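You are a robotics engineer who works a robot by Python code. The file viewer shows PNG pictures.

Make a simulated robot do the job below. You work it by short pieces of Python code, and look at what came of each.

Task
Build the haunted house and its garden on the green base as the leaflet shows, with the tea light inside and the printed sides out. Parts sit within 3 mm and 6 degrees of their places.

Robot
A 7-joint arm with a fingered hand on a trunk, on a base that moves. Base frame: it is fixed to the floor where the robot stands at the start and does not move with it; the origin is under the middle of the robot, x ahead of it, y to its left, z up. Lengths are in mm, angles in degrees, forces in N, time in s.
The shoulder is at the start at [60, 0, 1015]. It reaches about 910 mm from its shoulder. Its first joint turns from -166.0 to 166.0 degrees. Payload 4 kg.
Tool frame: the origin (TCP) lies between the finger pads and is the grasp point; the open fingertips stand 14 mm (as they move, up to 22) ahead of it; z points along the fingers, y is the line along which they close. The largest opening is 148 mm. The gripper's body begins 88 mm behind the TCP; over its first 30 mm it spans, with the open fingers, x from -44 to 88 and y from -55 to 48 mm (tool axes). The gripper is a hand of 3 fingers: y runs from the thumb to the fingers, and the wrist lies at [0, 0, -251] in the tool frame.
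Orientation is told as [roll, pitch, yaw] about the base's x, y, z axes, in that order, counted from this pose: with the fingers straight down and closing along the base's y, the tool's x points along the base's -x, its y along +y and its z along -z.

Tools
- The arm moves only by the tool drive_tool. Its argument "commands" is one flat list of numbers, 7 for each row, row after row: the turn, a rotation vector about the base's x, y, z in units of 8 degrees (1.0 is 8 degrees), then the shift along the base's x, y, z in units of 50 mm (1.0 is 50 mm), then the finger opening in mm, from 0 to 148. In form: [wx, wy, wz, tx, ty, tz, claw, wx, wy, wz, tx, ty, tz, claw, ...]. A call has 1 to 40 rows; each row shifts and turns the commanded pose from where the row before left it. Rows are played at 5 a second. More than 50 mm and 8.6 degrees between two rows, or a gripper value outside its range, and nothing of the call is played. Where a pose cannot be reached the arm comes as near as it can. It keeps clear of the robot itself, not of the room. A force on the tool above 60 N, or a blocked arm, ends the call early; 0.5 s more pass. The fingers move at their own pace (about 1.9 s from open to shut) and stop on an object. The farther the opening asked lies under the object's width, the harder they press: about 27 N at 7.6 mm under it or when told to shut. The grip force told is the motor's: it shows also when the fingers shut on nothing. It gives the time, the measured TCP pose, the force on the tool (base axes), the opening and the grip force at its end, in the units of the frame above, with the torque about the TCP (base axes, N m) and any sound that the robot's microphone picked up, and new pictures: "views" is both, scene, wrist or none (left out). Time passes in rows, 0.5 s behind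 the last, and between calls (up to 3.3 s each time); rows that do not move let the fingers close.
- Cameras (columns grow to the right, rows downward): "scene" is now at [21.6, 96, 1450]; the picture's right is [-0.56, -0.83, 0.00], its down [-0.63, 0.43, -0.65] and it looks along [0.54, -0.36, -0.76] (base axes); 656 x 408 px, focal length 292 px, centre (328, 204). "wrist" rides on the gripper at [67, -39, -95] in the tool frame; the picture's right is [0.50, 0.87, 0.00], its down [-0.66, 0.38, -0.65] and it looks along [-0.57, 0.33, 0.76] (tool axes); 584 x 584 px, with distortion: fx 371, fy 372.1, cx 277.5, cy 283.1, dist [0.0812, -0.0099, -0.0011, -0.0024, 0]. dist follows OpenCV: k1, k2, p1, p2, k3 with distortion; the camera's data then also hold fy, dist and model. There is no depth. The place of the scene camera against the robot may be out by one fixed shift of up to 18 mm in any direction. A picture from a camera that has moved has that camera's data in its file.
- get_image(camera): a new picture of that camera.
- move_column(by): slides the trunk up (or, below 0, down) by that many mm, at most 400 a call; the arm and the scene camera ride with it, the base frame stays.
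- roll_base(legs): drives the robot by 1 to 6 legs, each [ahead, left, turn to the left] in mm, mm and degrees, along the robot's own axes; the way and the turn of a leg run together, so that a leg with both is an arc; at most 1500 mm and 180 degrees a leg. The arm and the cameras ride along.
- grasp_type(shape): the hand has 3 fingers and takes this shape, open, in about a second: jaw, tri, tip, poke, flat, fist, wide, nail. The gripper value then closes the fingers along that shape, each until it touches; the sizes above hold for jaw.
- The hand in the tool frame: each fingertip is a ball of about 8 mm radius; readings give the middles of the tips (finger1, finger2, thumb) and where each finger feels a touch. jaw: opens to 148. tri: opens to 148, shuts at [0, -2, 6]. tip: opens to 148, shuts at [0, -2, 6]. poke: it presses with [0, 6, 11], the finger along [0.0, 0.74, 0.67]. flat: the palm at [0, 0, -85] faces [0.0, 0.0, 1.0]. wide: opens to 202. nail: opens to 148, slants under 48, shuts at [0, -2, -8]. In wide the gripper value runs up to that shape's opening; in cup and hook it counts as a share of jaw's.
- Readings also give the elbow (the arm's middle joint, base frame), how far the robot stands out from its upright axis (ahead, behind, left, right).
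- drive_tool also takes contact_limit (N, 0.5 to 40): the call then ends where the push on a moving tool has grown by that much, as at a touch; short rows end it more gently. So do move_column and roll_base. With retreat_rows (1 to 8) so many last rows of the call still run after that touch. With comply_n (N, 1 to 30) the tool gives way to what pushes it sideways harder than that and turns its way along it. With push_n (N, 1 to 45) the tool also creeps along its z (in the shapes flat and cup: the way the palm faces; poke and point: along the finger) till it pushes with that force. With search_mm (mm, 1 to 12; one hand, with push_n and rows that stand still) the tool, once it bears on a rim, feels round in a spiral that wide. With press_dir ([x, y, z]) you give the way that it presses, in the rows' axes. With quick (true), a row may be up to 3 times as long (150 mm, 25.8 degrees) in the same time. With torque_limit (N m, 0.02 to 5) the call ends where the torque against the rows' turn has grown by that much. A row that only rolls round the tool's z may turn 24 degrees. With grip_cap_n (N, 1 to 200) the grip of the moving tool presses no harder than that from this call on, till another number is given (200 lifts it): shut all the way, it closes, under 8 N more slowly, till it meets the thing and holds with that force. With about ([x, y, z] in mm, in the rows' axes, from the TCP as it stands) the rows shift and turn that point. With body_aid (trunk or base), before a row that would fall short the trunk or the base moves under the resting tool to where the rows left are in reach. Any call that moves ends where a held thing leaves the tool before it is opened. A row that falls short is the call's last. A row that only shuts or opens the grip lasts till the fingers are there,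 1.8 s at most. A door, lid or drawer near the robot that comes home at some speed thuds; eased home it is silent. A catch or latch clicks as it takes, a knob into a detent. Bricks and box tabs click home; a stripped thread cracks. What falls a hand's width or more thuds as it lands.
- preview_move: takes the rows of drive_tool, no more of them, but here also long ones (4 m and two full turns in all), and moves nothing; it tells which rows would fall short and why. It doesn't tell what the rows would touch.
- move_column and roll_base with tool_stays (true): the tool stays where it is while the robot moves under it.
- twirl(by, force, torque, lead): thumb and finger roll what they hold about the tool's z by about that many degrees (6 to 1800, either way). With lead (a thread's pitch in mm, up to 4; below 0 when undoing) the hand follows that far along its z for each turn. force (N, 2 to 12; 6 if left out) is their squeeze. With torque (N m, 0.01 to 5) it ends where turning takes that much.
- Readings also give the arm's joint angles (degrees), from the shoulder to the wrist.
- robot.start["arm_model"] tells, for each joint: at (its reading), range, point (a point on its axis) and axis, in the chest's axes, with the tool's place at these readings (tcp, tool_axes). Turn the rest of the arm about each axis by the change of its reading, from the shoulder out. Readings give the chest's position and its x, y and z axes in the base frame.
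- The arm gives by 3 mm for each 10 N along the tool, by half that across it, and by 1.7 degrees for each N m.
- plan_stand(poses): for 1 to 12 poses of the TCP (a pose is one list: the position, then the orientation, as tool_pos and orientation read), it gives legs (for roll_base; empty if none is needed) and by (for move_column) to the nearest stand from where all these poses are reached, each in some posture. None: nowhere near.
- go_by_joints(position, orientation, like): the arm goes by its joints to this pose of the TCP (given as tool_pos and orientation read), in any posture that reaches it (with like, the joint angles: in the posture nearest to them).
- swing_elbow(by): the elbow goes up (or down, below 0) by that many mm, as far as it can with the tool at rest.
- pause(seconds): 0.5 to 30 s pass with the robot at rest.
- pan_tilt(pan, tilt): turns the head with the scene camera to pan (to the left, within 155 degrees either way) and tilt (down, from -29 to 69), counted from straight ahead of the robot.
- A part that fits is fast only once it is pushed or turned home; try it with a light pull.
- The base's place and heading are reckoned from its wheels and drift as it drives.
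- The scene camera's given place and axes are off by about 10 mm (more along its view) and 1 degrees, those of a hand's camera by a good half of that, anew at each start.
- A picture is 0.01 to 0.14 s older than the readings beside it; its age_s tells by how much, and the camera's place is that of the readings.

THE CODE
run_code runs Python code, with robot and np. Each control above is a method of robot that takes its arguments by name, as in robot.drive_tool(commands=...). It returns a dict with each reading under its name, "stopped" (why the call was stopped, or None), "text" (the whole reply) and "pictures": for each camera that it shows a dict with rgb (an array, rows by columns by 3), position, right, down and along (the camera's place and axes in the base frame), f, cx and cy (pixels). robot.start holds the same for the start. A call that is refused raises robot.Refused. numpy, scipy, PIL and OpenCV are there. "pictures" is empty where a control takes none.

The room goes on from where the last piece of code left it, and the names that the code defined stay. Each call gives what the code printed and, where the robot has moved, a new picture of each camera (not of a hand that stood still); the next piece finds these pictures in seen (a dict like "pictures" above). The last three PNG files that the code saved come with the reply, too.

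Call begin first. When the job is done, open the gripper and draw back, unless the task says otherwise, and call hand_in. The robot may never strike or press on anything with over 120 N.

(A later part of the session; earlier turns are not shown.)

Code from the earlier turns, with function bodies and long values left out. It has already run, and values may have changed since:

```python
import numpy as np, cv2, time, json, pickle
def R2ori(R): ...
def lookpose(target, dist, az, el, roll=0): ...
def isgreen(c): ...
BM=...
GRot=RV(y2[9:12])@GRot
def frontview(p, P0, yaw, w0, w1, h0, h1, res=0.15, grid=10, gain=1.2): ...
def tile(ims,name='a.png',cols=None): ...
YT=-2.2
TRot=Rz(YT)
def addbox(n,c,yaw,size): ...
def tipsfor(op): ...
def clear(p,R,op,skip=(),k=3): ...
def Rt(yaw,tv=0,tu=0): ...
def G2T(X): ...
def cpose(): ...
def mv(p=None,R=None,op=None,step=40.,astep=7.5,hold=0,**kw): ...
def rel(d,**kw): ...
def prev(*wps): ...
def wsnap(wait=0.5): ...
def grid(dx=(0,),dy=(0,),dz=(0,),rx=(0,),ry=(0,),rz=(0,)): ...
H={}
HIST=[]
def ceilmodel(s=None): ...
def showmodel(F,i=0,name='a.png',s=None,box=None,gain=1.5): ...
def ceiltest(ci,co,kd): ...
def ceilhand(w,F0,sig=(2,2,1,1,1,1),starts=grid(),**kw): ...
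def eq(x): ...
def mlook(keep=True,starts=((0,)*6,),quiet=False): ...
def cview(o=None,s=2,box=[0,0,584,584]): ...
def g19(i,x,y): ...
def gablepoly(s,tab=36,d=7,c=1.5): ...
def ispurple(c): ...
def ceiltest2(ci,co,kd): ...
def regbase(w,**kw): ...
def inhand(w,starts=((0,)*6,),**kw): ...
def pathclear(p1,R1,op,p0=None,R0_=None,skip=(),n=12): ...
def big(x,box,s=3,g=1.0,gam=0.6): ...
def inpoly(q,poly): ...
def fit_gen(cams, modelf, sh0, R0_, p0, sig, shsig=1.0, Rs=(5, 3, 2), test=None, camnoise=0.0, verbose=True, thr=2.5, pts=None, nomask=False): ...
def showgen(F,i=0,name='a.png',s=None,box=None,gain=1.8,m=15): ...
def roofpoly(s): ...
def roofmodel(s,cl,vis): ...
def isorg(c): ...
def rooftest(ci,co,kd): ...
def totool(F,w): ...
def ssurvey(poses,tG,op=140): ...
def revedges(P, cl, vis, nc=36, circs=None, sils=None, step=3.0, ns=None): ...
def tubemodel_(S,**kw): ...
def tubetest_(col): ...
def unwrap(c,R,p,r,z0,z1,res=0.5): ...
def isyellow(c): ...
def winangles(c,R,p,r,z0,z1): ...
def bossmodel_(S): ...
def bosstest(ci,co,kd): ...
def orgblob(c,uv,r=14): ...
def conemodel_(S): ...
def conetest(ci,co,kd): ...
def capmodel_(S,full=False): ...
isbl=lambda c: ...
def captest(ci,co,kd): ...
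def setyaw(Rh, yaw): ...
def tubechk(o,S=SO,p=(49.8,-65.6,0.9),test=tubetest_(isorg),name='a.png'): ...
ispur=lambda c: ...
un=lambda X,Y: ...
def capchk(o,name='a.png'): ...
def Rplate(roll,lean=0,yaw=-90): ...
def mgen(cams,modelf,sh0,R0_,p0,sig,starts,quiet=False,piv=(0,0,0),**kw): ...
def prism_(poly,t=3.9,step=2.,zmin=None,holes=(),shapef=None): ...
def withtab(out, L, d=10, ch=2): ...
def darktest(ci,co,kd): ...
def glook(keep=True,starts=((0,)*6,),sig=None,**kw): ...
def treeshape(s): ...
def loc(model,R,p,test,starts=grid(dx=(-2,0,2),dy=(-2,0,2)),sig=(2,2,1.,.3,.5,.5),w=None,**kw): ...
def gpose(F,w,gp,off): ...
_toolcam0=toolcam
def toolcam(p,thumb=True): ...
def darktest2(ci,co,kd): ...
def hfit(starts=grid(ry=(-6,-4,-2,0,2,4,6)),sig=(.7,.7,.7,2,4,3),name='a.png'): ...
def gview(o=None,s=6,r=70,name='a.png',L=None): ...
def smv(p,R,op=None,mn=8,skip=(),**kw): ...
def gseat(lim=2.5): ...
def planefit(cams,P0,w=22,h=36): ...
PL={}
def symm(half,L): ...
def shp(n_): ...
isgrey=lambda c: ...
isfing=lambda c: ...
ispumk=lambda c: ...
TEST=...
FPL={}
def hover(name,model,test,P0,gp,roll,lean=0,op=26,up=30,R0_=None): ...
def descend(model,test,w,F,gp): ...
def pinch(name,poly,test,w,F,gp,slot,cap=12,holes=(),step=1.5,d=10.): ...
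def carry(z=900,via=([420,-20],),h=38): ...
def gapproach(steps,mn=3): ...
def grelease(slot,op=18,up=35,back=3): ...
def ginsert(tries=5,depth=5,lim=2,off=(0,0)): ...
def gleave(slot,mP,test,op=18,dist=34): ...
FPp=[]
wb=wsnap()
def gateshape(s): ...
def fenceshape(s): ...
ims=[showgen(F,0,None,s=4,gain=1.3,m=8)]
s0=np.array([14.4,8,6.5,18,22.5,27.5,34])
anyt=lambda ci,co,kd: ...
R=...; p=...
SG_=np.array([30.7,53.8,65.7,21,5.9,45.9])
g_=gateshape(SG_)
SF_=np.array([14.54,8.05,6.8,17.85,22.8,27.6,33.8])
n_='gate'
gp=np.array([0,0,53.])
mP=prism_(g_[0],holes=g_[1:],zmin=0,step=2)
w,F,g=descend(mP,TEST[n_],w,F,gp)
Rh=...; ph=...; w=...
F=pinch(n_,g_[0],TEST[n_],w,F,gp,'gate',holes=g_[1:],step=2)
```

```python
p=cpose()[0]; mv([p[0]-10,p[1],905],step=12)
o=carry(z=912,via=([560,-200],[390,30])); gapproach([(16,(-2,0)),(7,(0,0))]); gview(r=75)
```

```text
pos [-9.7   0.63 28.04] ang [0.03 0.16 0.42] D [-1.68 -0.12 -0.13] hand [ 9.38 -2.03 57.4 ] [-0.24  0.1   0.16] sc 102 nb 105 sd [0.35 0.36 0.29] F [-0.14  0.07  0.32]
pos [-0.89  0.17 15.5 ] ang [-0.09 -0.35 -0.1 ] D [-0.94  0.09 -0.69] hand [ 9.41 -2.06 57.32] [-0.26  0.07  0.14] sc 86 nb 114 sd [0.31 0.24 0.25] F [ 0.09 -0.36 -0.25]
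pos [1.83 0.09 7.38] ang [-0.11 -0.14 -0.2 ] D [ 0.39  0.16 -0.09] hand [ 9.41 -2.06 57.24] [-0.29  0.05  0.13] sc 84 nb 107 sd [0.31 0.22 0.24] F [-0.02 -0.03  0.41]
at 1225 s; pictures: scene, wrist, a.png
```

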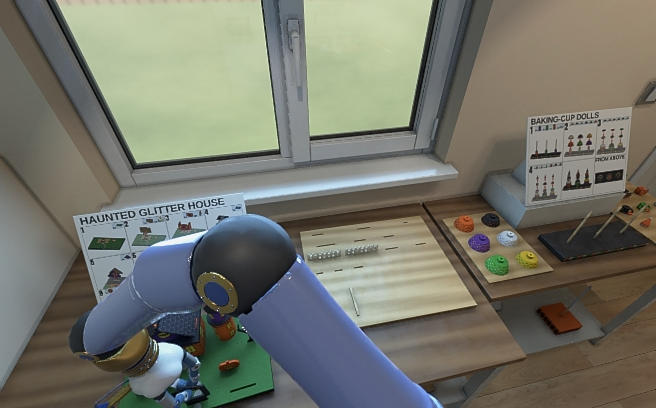

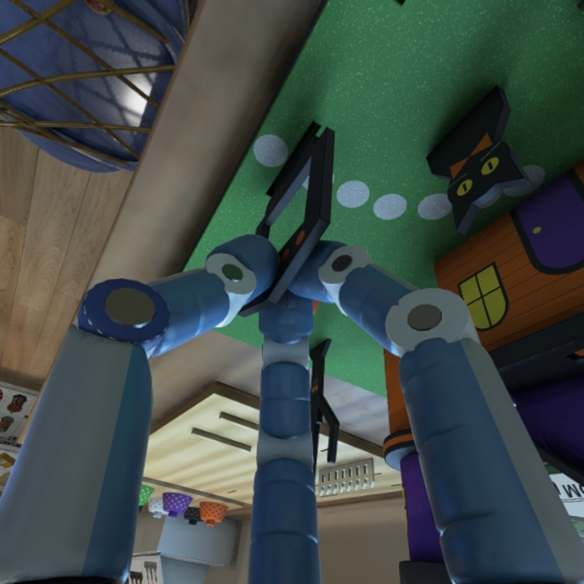

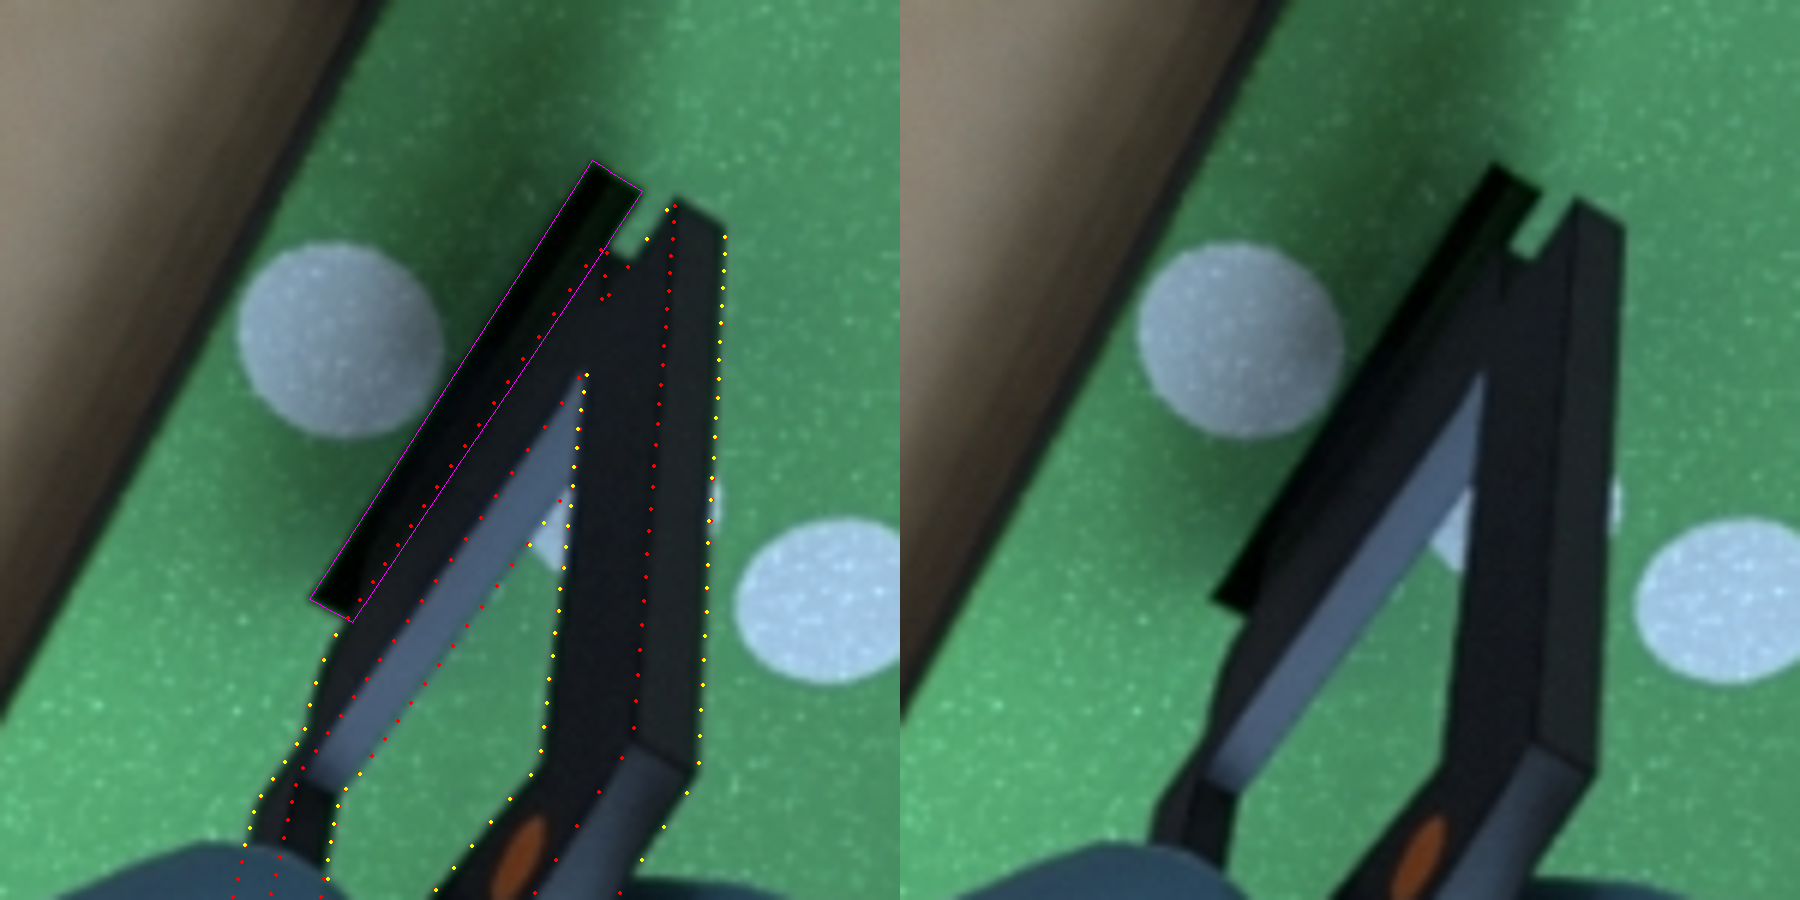

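```python
HIST[:]=HIST[-2:]; gapproach([(5,(0,0))])
ok=ginsert(tries=5)
if ok: print('seated',gseat())
gview(r=75)
```

```text
pos [-0.06 -0.17  5.59] ang [-0.03  0.24  0.36] D [-0.06  0.01  0.19] hand [ 9.44 -2.08 57.24] [-0.26  0.07  0.15] sc 83 nb 104 sd [0.3  0.22 0.24] F [ 0.17  0.07 -0.27]
pos [ 0.62 -0.18  3.18] ang [-0.07  0.11  0.34] D [0.55 0.06 0.19] hand [ 9.35 -2.03 57.27] [-0.32  0.01  0.09] sc 83 nb 99 sd [0.31 0.19 0.23] F [-0.16 -0.05 -0.19]
pos [-0.16 -0.2  -5.39] ang [ 0.11 -0.04  0.32] D [-0.18 -0.31 -0.55] hand [ 9.64 -1.93 57.16] [-0.09 -0.13  0.09] sc 76 nb 102 sd [0.28 0.2  0.24] F [ 0.19 -0.05  0.05]
IN at try 1
pos [-0.26  0.44 -9.62] ang [ 0.09 -0.23  0.25] D [-0.5   0.42 -1.57] hand [ 9.54 -1.76 56.99] [-0.12 -0.31 -0.01] sc 79 nb 103 sd [0.25 0.18 0.22] F [ 0.26 -0.3   1.53]
seated True
at 1233 s; pictures: scene, wrist, a.png
```

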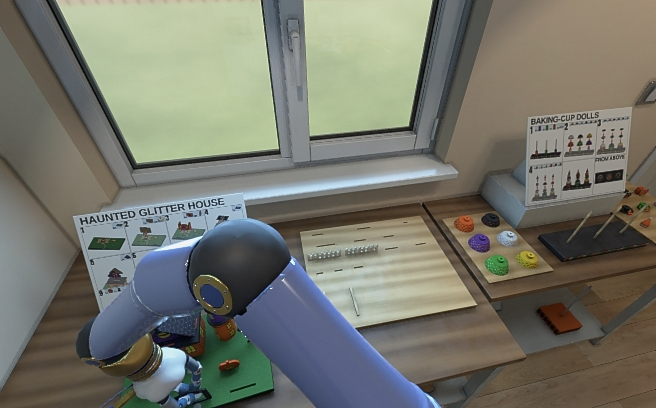

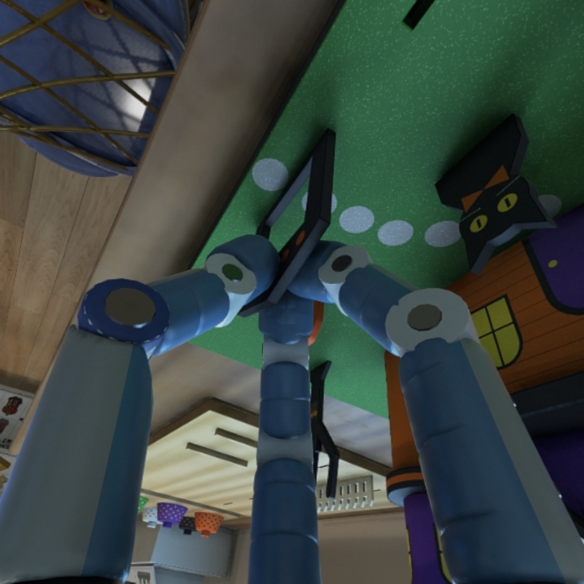

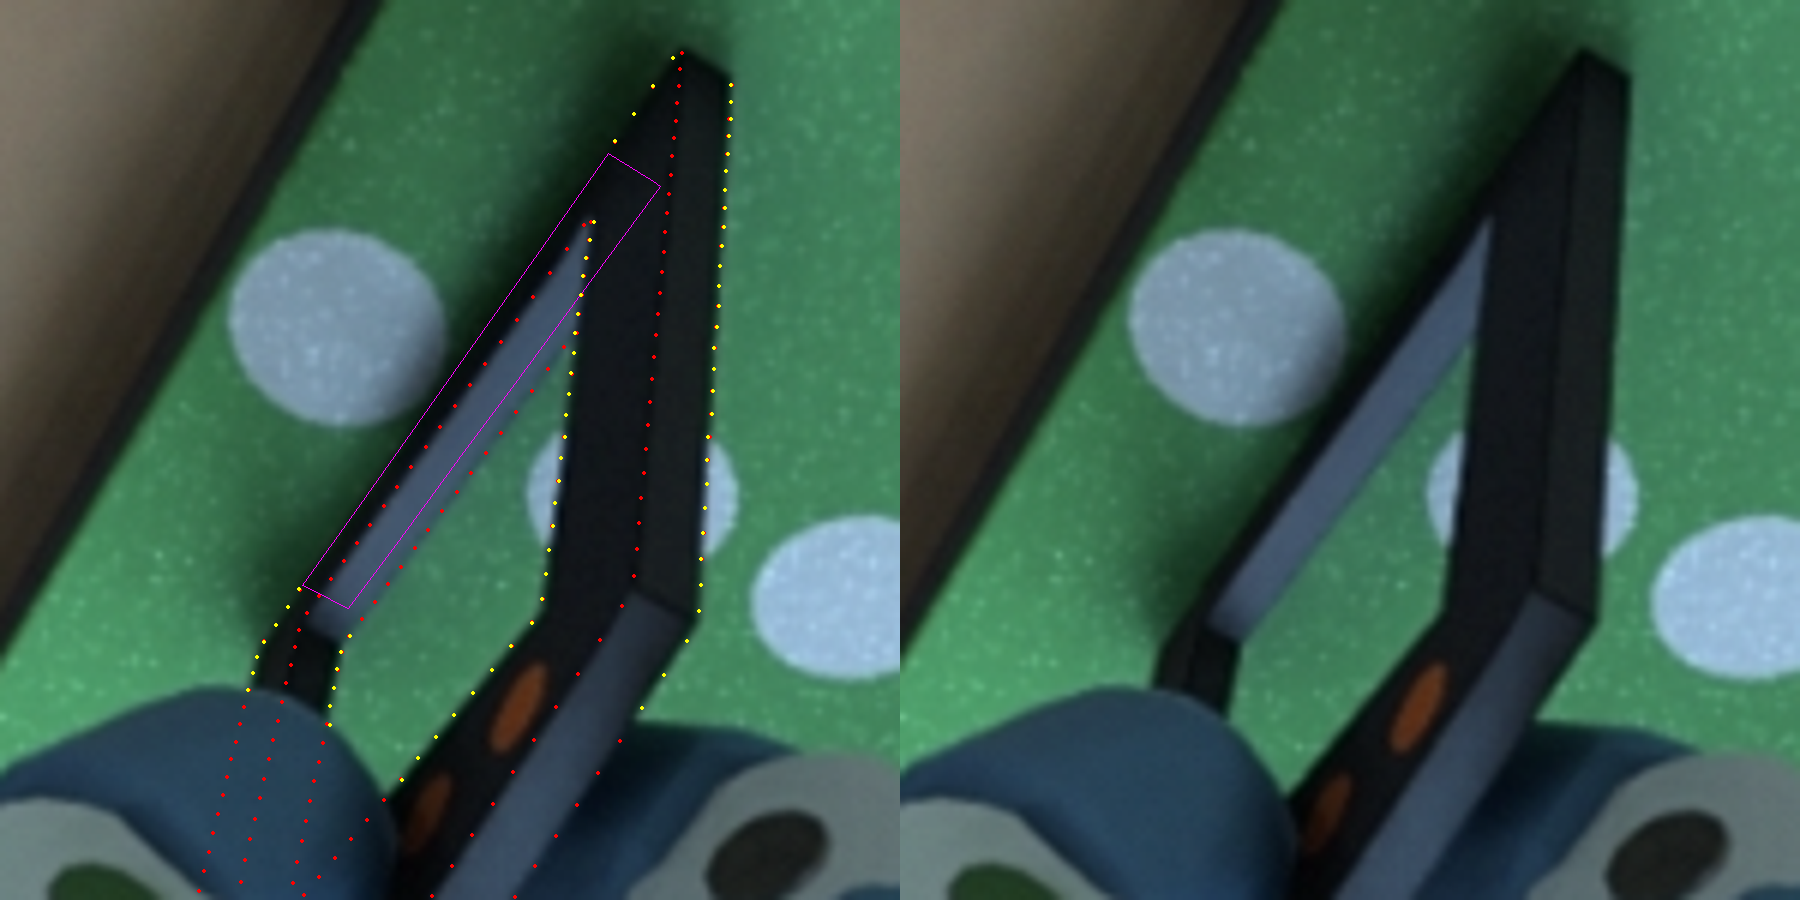

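```python
F=gleave('gate',mP,TEST['gate'],op=22,dist=38); addbox('gateG',G2T([-95,0,0]),3.22,[4,62,66])
p,R=cpose(); smv(p+[0,-20,35],R,mn=8,step=12); smv([400,20,915],Rt(-90,0),mn=15); smv([600,-90,900],Rt(-90,0),mn=15)
f_=fenceshape(SF_); n_='fence1'; gp=np.array([0,0,20.6]); mP=prism_(f_[0],holes=f_[1:],zmin=0,step=2.5)
w,F=hover(n_,mP,anyt,FPL[n_]['p'],gp,-8,up=34); showgen(F,0,'c.png',s=3,gain=1.1)
w,F,g=descend(mP,anyt,w,F,gp); Rh,ph=totool(F,w); print('tips',(tipsfor(3)-ph)@Rh); showgen(F,0,'a.png',s=3,gain=1.1)
```

```text
[(24.9, 'catG'), (29.7, 'catG'), (33.9, 'catG'), (38.4, 'catG')]
reg [ 1.22 -0.37  0.41  0.05 -0.06  0.07] sd [0.4  0.3  0.29 0.09 0.11 0.06] n [1, 66, 0, 32] med 0.07
p [-95.32   0.53   0.35] rot [-0.04  0.09 -0.06] sd [0.09 0.23 0.35 0.2  0.09 0.06] n [111] scores [107, 107]
clear [(41.5, 'fence2'), (87.6, 'rail1'), (103.3, 'rail2')] [(13.3, 'fence1'), (50.6, 'fence2'), (109.1, 'rail1')]
p [711.17 -97.6  776.05] rot [-0.02  0.13 -2.1 ] sd [0.05 0.09 0.15 0.11 0.09 0.05] n [183] scores [149, 148, 148, 147, 100]
measured-commanded [-1.12 -0.34 -2.55]
p [711.34 -97.29 776.46] rot [-0.03  0.05 -2.15] sd [0.05 0.09 0.12 0.08 0.07 0.04] n [212] scores [171, 171, 171, 170, 170]
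axis point in plate frame [ 2.97  0.16 21.56] None
tips [[ 7.7   8.32 20.45]
 [ 7.74 -7.97 22.71]
 [-6.53  0.13 21.51]]
at 1250 s; pictures: scene, wrist, b.png, c.png, a.png
```

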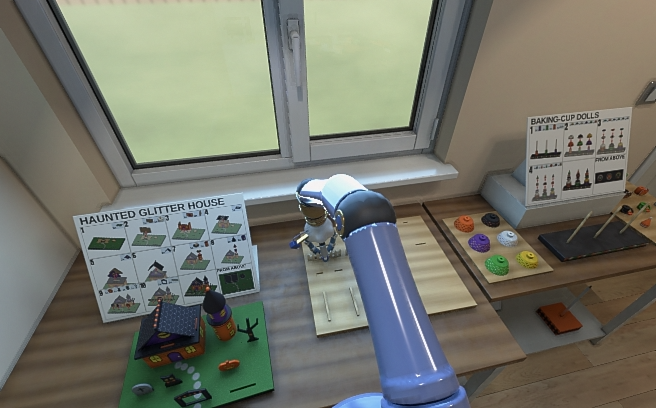

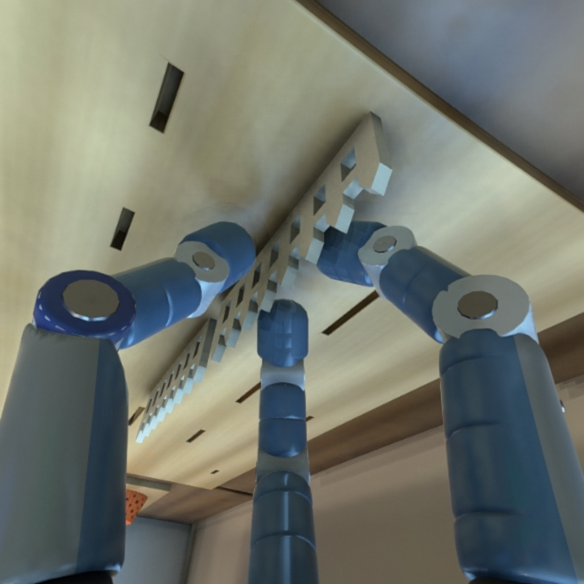

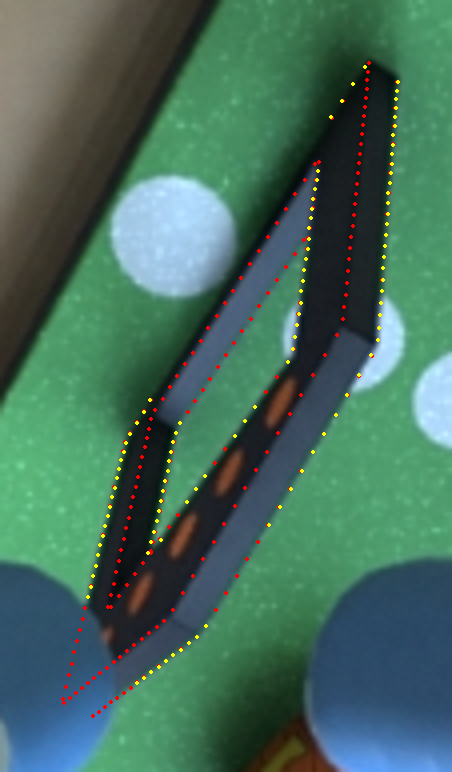

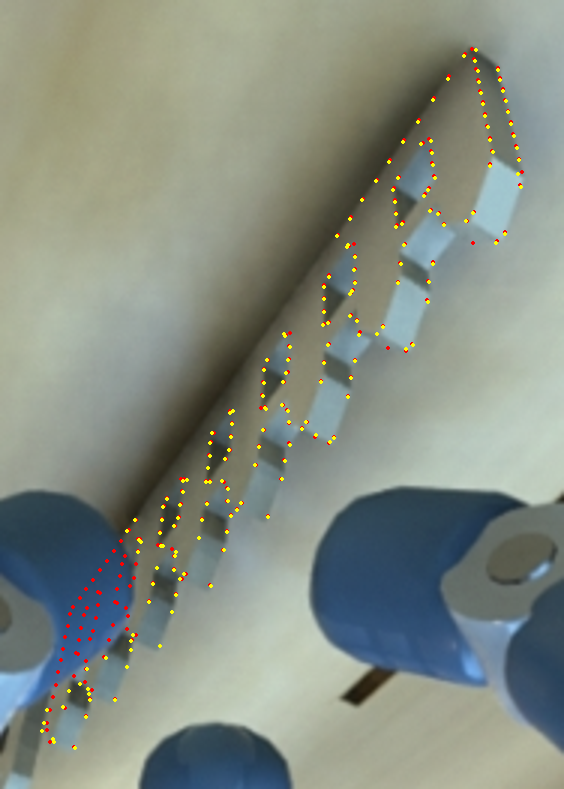

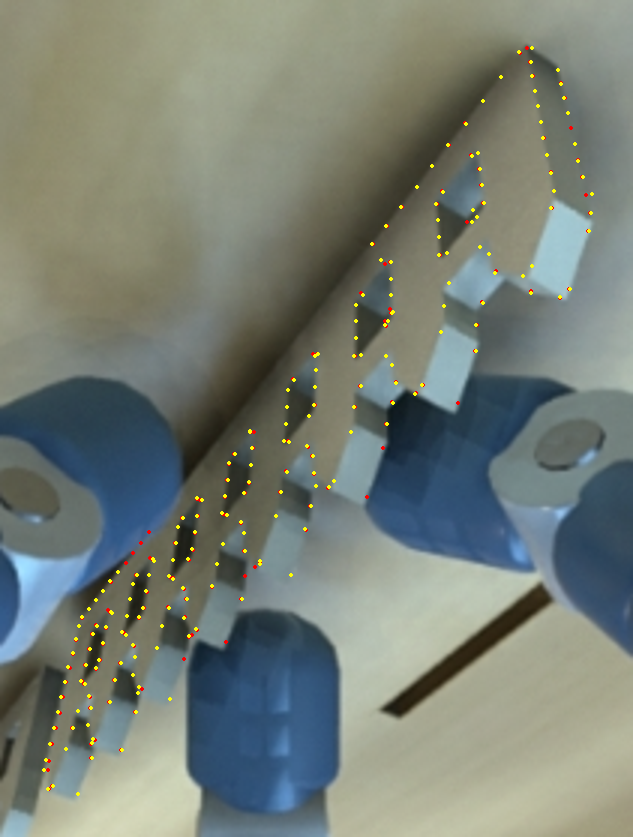

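```python
def fineadj(mP,test,w,F,gp,tol=(0.8,1.2,0.8),n=3):
    for k in range(n):
        Rh,ph=totool(F,w); g=Rh.T@([0,0,6]-ph); e=gp+[2.7,0,0]-g
        if (np.abs(e)<tol).all(): break
        rel(TRot@(0.75*e),step=2,hold=1); w=wsnap(); w['_m']=_toolcam0(w)['_m']; w,F=loc(mP,F['R'],F['p'],test,starts=grid(dx=(-1,0,1)),w=w); Rh,ph=totool(F,w); print('axis point',Rh.T@([0,0,6]-ph))
    return w,F
w,F=fineadj(mP,anyt,w,F,gp)
fent=lambda ci,co,kd:~isfing(ci)&~isfing(co)&~isgreen(ci)&(ci.sum(1)>110)
F=pinch(n_,f_[0],fent,w,F,gp,'fenL',holes=f_[1:],step=2.5); showgen(F,0,'b.png',s=3,gain=1.2)
p=cpose()[0]; mv([p[0]-10,p[1],880],step=12)
o=carry(z=912,via=([540,-60],[385,60],[352,330])); gapproach([(16,(-2,0)),(7,(0,0))]); gview(r=110,s=4)
```

```text
p [710.59 -97.18 776.36] rot [ 0.02  0.08 -2.17] sd [0.05 0.08 0.11 0.08 0.07 0.04] n [211] scores [176, 176, 78]
axis point [ 2.11  0.36 21.23]
t 1252.3 pos [712.28 -96.06 803.1 ] ori [  0.2   -8.   -91.96] F [-0.09  0.27  0.16] Tq [0.01 0.02 0.  ] open 4.6 grip 12.0 stop None q [0.9, 61.3, 10.1, 64.0, -20.0, 57.3, 17.2] ('touch', [None, None, [0.3, -4.8, 4.6]])
t 1254.5 pos [712.22 -95.65 820.5 ] ori [  0.2   -8.   -91.96] F [ 0.55  0.23 -0.2 ] Tq [-0.02  0.   -0.03] open 4.6 grip 11.6 stop None q [1.0, 59.6, 10.3, 64.2, -19.6, 58.7, 16.9] ('touch', [None, None, [0.1, -4.8, 5.2]])
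[[5.3, 4.8, 4.7], [-6.0, 4.9, 4.9], [0.2, -10.1, 5.8]]
in hand: pivot [-0.46 -2.86  5.57] rot [-1.32 -3.5  -0.11] sd [0.05 0.07 0.12 0.09 0.06 0.04] sc 138 159
pose off by 4.8 mm 0.4 deg
pos [-7.56  0.85 26.75] ang [ 0.08 -0.85  0.23] D [-0.13  0.12 -1.59] hand [ 2.07 -1.4  25.63] [-0.08 -0.76  0.07] sc 134 nb 56 sd [0.37 0.17 0.36] F [ 0.03  0.49 -0.11]
pos [-2.32  0.53 16.  ] ang [0.43 0.34 0.14] D [-0.2   0.35 -1.62] hand [ 2.15 -1.53 25.61] [ 0.02 -0.56  0.04] sc 135 nb 62 sd [0.33 0.16 0.29] F [-0.01 -0.1   0.15]
pos [-0.76 -0.24  7.15] ang [-0.24  0.03  0.11] D [-0.9   0.14 -1.43] hand [ 2.15 -1.54 25.63] [-0.   -0.55  0.03] sc 134 nb 53 sd [0.33 0.15 0.28] F [-0.42 -0.37  0.09]
at 1269 s; pictures: scene, wrist, b.png, a.png
```

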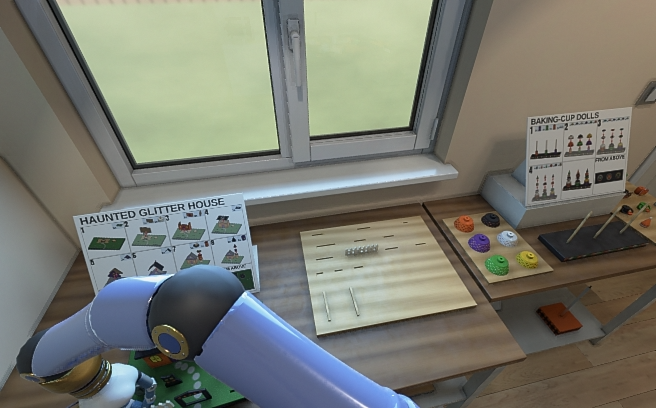

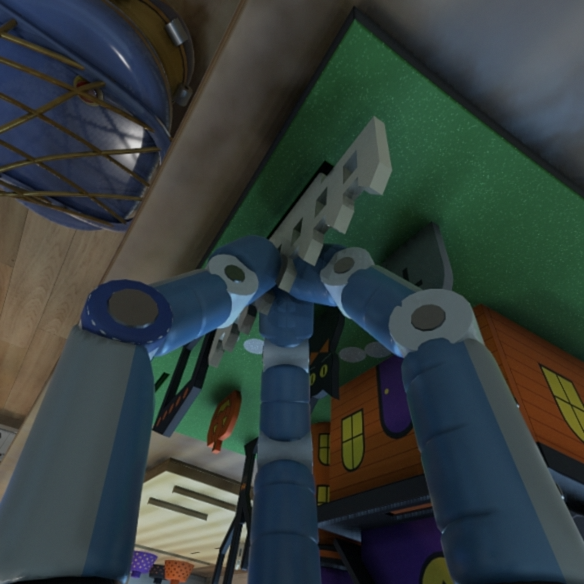

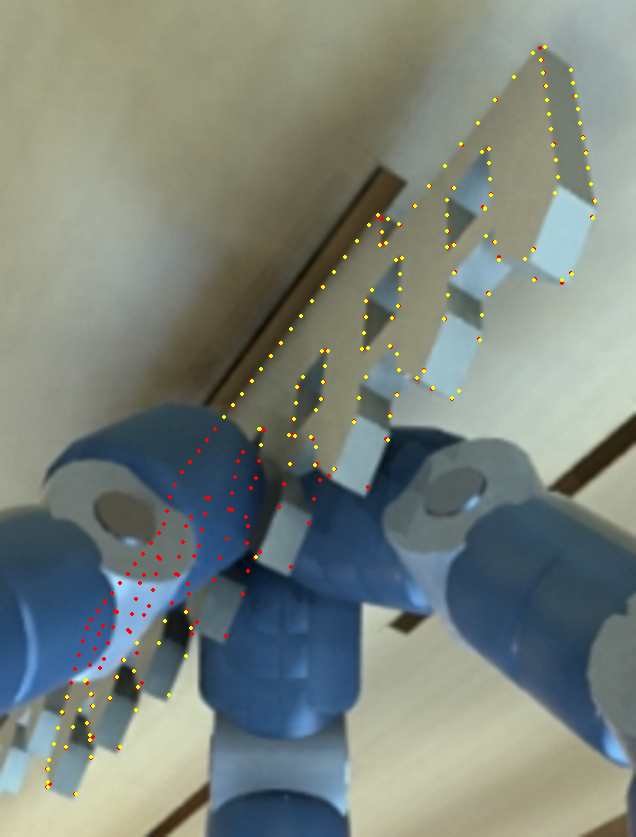

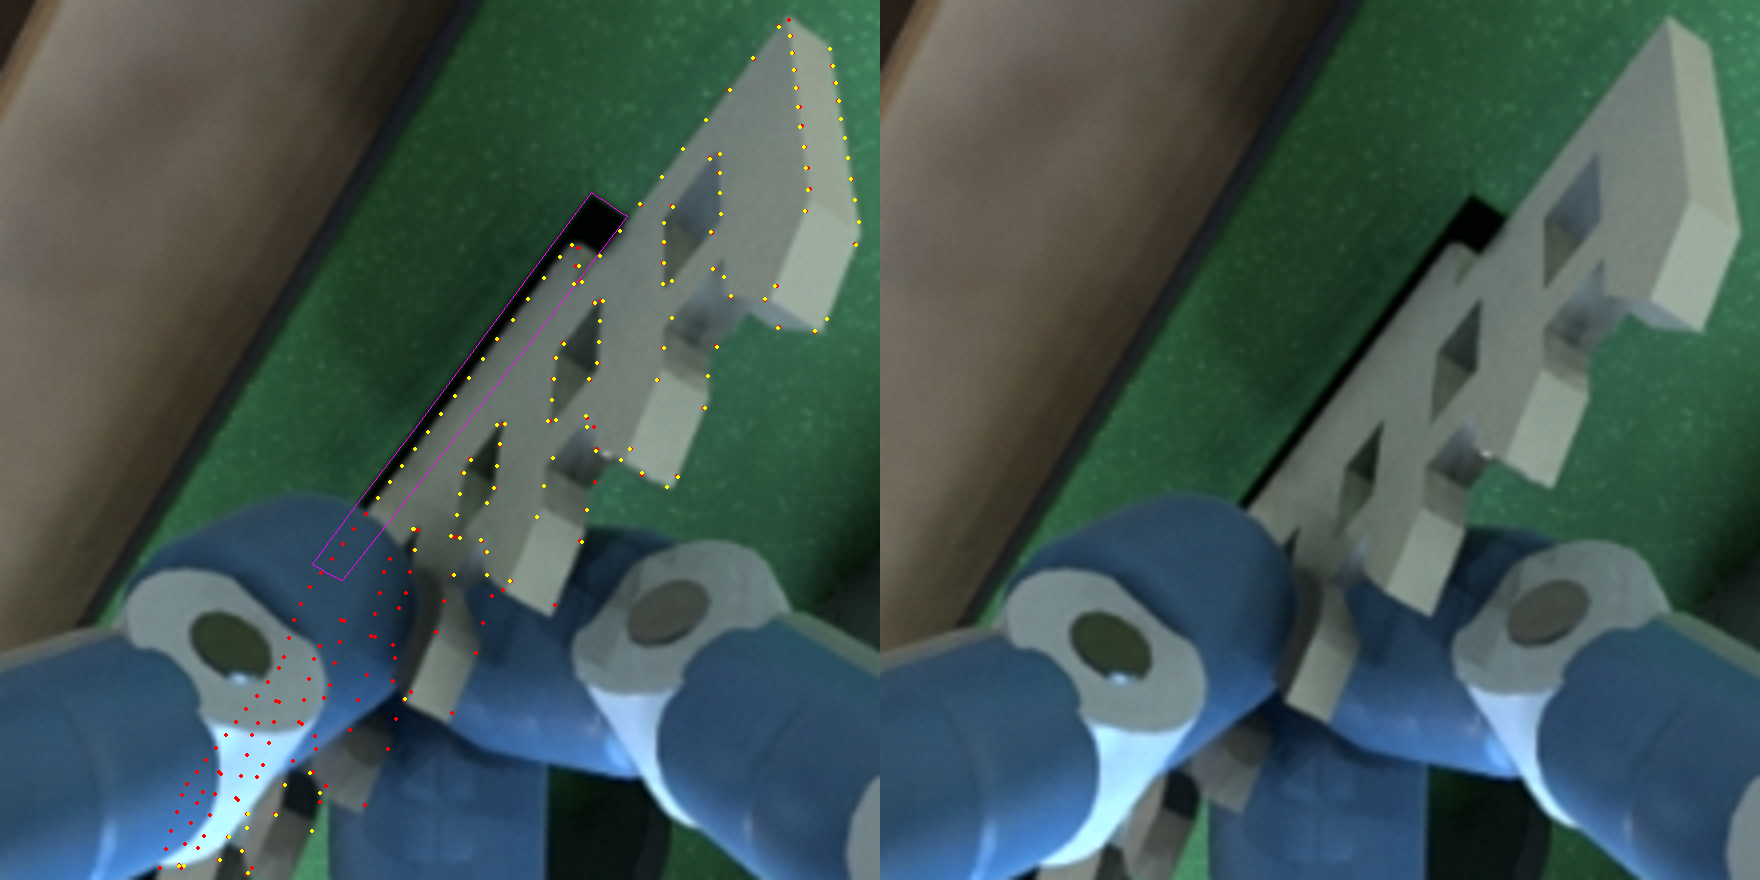

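```python
ok=ginsert(tries=5)
if ok: print('seated',gseat())
gview(r=110,s=4)
```

```text
pos [-0.1   0.36  2.17] ang [-0.24  0.01  0.16] D [-0.51  0.72 -2.21] hand [ 2.16 -1.51 25.61] [ 0.02 -0.61  0.06] sc 135 nb 40 sd [0.33 0.16 0.31] F [-0.24  0.13 -0.28]
pos [-0.5  -0.18 -2.35] ang [0.15 0.74 0.23] D [-0.44  0.05 -1.04] hand [ 2.34 -1.87 25.52] [0.39 0.11 0.11] sc 120 nb 40 sd [0.31 0.15 0.28] F [-0.31  0.43 -0.67]
pos [-0.32  0.06 -6.88] ang [-0.21  0.8   0.34] D [-0.24  0.49 -1.51] hand [ 2.22 -1.89 25.58] [0.05 0.19 0.17] sc 119 nb 39 sd [0.3  0.15 0.29] F [ 0.11  0.13 -0.31]
IN at try 1
pos [-0.15  0.56 -9.39] ang [0.08 1.17 0.01] D [ 0.17  0.95 -0.26] hand [ 2.21 -2.07 25.56] [ 0.34  0.58 -0.15] sc 116 nb 47 sd [0.3  0.14 0.28] F [-0.3  -0.09  0.39]
seated True
at 1277 s; pictures: scene, wrist, a.png
```

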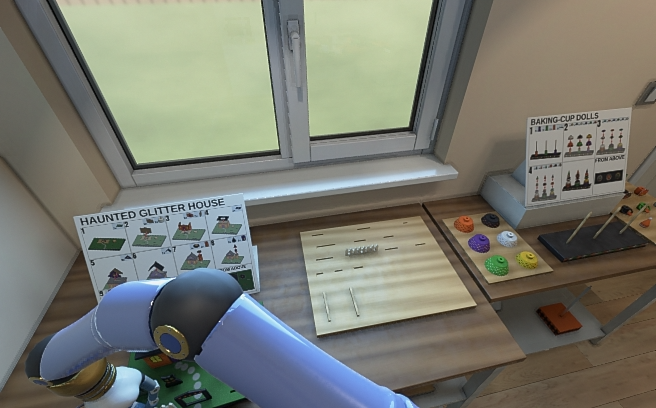

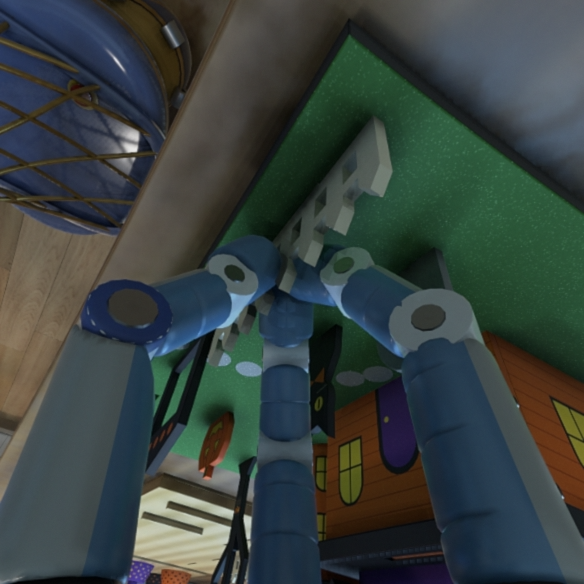

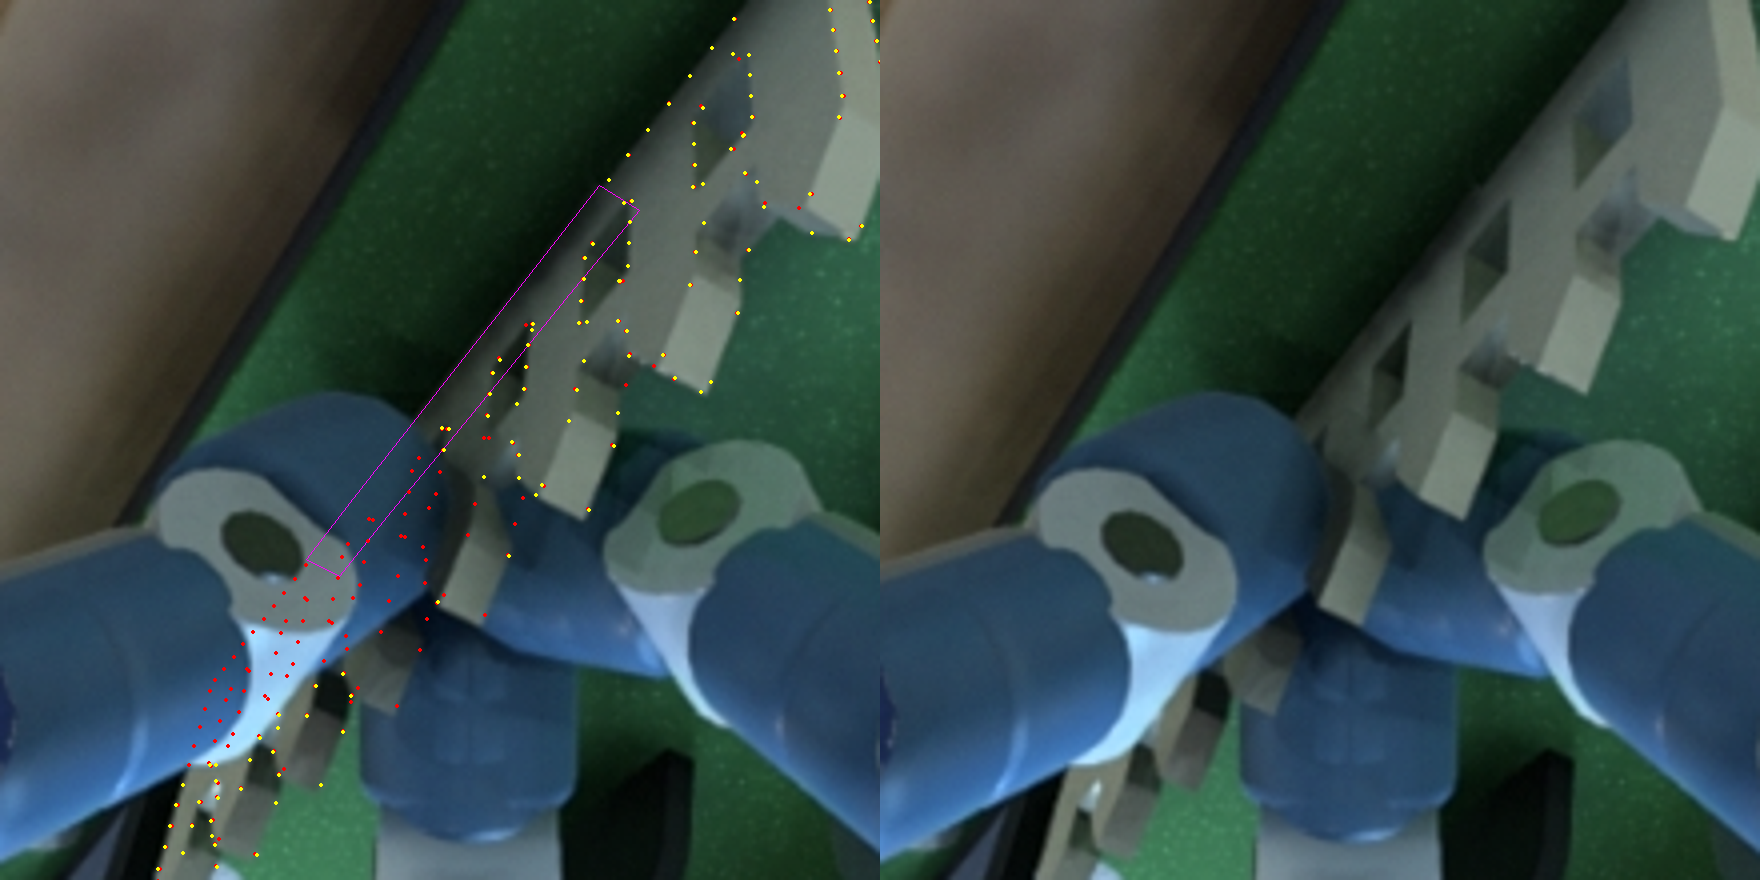

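```python
F=gleave('fenL',mP,fent,op=22,dist=36); addbox('fenLG',G2T([-95,98,0]),3.22,[4,110,34])
p,R=cpose(); smv(p+[-15,0,50],R,mn=8,step=12); smv([375,200,915],Rt(-90,0),mn=15); smv([400,20,915],Rt(-90,0),mn=15); smv([600,-190,900],Rt(-90,0),mn=15)
n_='fence2'; w,F=hover(n_,mP,anyt,FPL[n_]['p'],gp,-8,up=34)
w,F,g=descend(mP,anyt,w,F,gp); w,F=fineadj(mP,anyt,w,F,gp); Rh,ph=totool(F,w); print('tips',(tipsfor(3)-ph)@Rh); showgen(F,0,'a.png',s=3,gain=1.1)
```

```text
[(13.4, 'catG'), (17.5, 'catG'), (22.3, 'catG'), (27.2, 'graveG')]
reg [ 1.83 -0.4   0.29  0.13 -0.01  0.11] sd [0.34 0.15 0.27 0.06 0.12 0.03] n [40, 18, 0, 42] med 0.06
p [-95.09  97.9    0.63] rot [0.19 0.29 0.18] sd [0.05 0.13 0.21 0.18 0.1  0.06] n [153] scores [122, 121]
clear [(103.9, 'rail2'), (129.6, 'rail1'), (140.4, 'sill')] [(13.3, 'fence2'), (124.1, 'rail2'), (140.4, 'sill')]
pose off by 5.5 mm 0.3 deg
p [ 705.95 -222.83  776.26] rot [ 0.13  0.12 -2.19] sd [0.05 0.1  0.16 0.12 0.09 0.05] n [182] scores [151, 151, 150, 108, 100]
measured-commanded [-1.62 -0.47  0.05]
p [ 706.06 -222.35  776.44] rot [ 0.05  0.11 -2.18] sd [0.05 0.08 0.1  0.08 0.07 0.04] n [216] scores [182, 182, 182, 182, 182]
axis point in plate frame [ 2.31  0.97 19.44] None
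p [ 705.08 -222.19  775.53] rot [ 0.08  0.12 -2.23] sd [0.05 0.08 0.1  0.08 0.07 0.03] n [216] scores [184, 184, 53]
axis point [ 2.26  0.01 20.15]
tips [[ 6.95  8.19 19.06]
 [ 7.07 -8.11 21.28]
 [-7.24 -0.07 20.12]]
at 1296 s; pictures: scene, wrist, b.png, a.png
```

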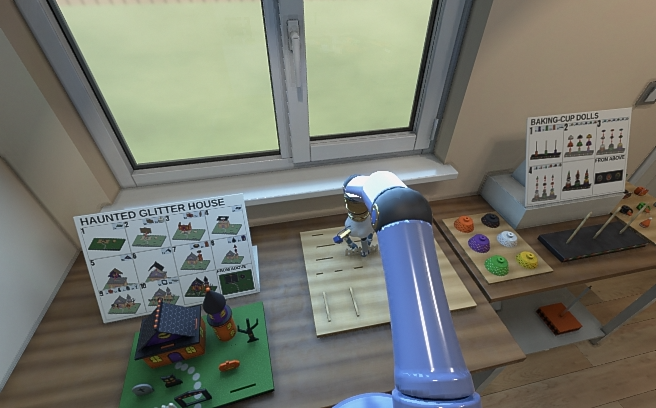

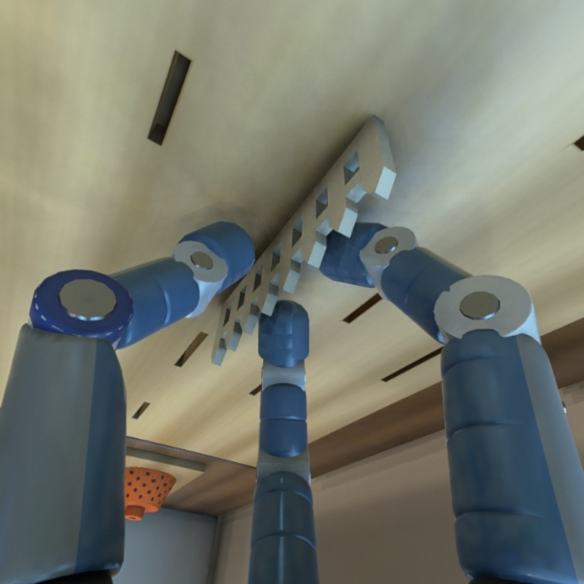

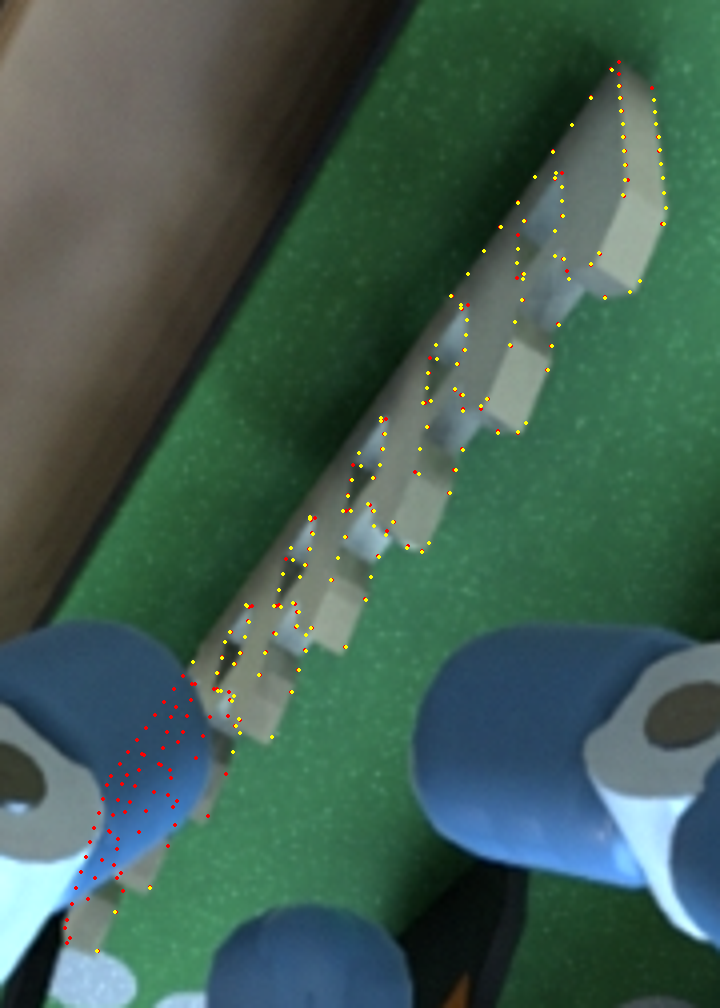

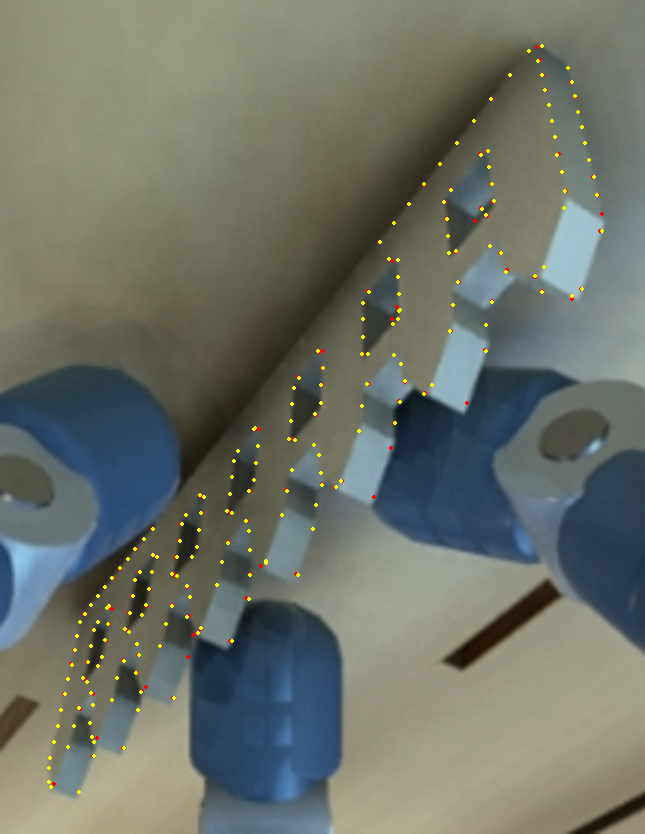

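```python
F=pinch(n_,f_[0],fent,w,F,gp,'fenR',holes=f_[1:],step=2.5); showgen(F,0,'b.png',s=3,gain=1.2)
p=cpose()[0]; mv([p[0]-10,p[1],880],step=12)
Rd=GRot@H['R'].T; pd=G2T(H['pt'])-Rd@H['p']; print(clear(pd,Rd,22,['base']),prev(([540,-120,905],Rd),([385,30,905],Rd),(pd+[-25,0,100],Rd),(pd,Rd)))
o=carry(z=905,via=([540,-120],[385,30])); gapproach([(16,(-2,0)),(7,(0,0))]); gview(r=110,s=4)
```

```text
t 1297.5 pos [ 706.76 -222.32  801.9 ] ori [  0.1   -7.7  -91.86] F [0.05 0.22 0.  ] Tq [-0.01 -0.    0.02] open 3.4 grip 12.1 stop None q [11.4, 61.4, 6.9, 64.0, -16.8, 55.0, 3.4] ('touch', [None, None, [0.9, -6.9, 4.5]])
t 1299.8 pos [ 708.62 -222.1   819.  ] ori [  0.1   -7.7  -91.86] F [ 0.28  0.12 -0.2 ] Tq [-0.02 -0.01  0.01] open 3.3 grip 12.1 stop None q [11.4, 59.9, 7.1, 63.7, -16.5, 56.8, 2.9] ('touch', [None, None, [-0.1, -6.6, 5.0]])
[[6.2, 4.1, 5.8], [-4.9, 4.0, 4.1], [0.6, -11.7, 6.6]]
in hand: pivot [ 0.17 -3.81  4.56] rot [ 2.92 -3.15  0.9 ] sd [0.06 0.08 0.14 0.11 0.06 0.04] sc 133 158
[(14.6, 'pumpG'), (22.5, 'gateG'), (51.3, 'treeG3')] every row is in reach
<string>:26: RuntimeWarning: invalid value encountered in cast
pos [-7.47  1.43 26.68] ang [0.25 0.53 0.66] D [ 0.73  0.54 -1.53] hand [ 4.21 -2.85 24.54] [-0.03  0.37  0.54] sc 125 nb 23 sd [0.29 0.46 0.58] F [-0.16  0.12 -0.21]
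pos [-3.   -0.83 16.1 ] ang [ 0.   -0.12  0.06] D [-0.33 -0.32 -1.41] hand [ 4.28 -2.96 24.54] [0.06 0.58 0.53] sc 131 nb 39 sd [0.25 0.42 0.51] F [-0.15  0.12  0.16]
pos [0.36 1.15 7.73] ang [ 0.06 -0.22  0.1 ] D [ 0.46  1.15 -0.83] hand [ 4.38 -2.96 24.43] [0.18 0.47 0.58] sc 131 nb 37 sd [0.33 0.37 0.49] F [-0.41  0.05 -0.46]
at 1313 s; pictures: scene, wrist, b.png, a.png
```

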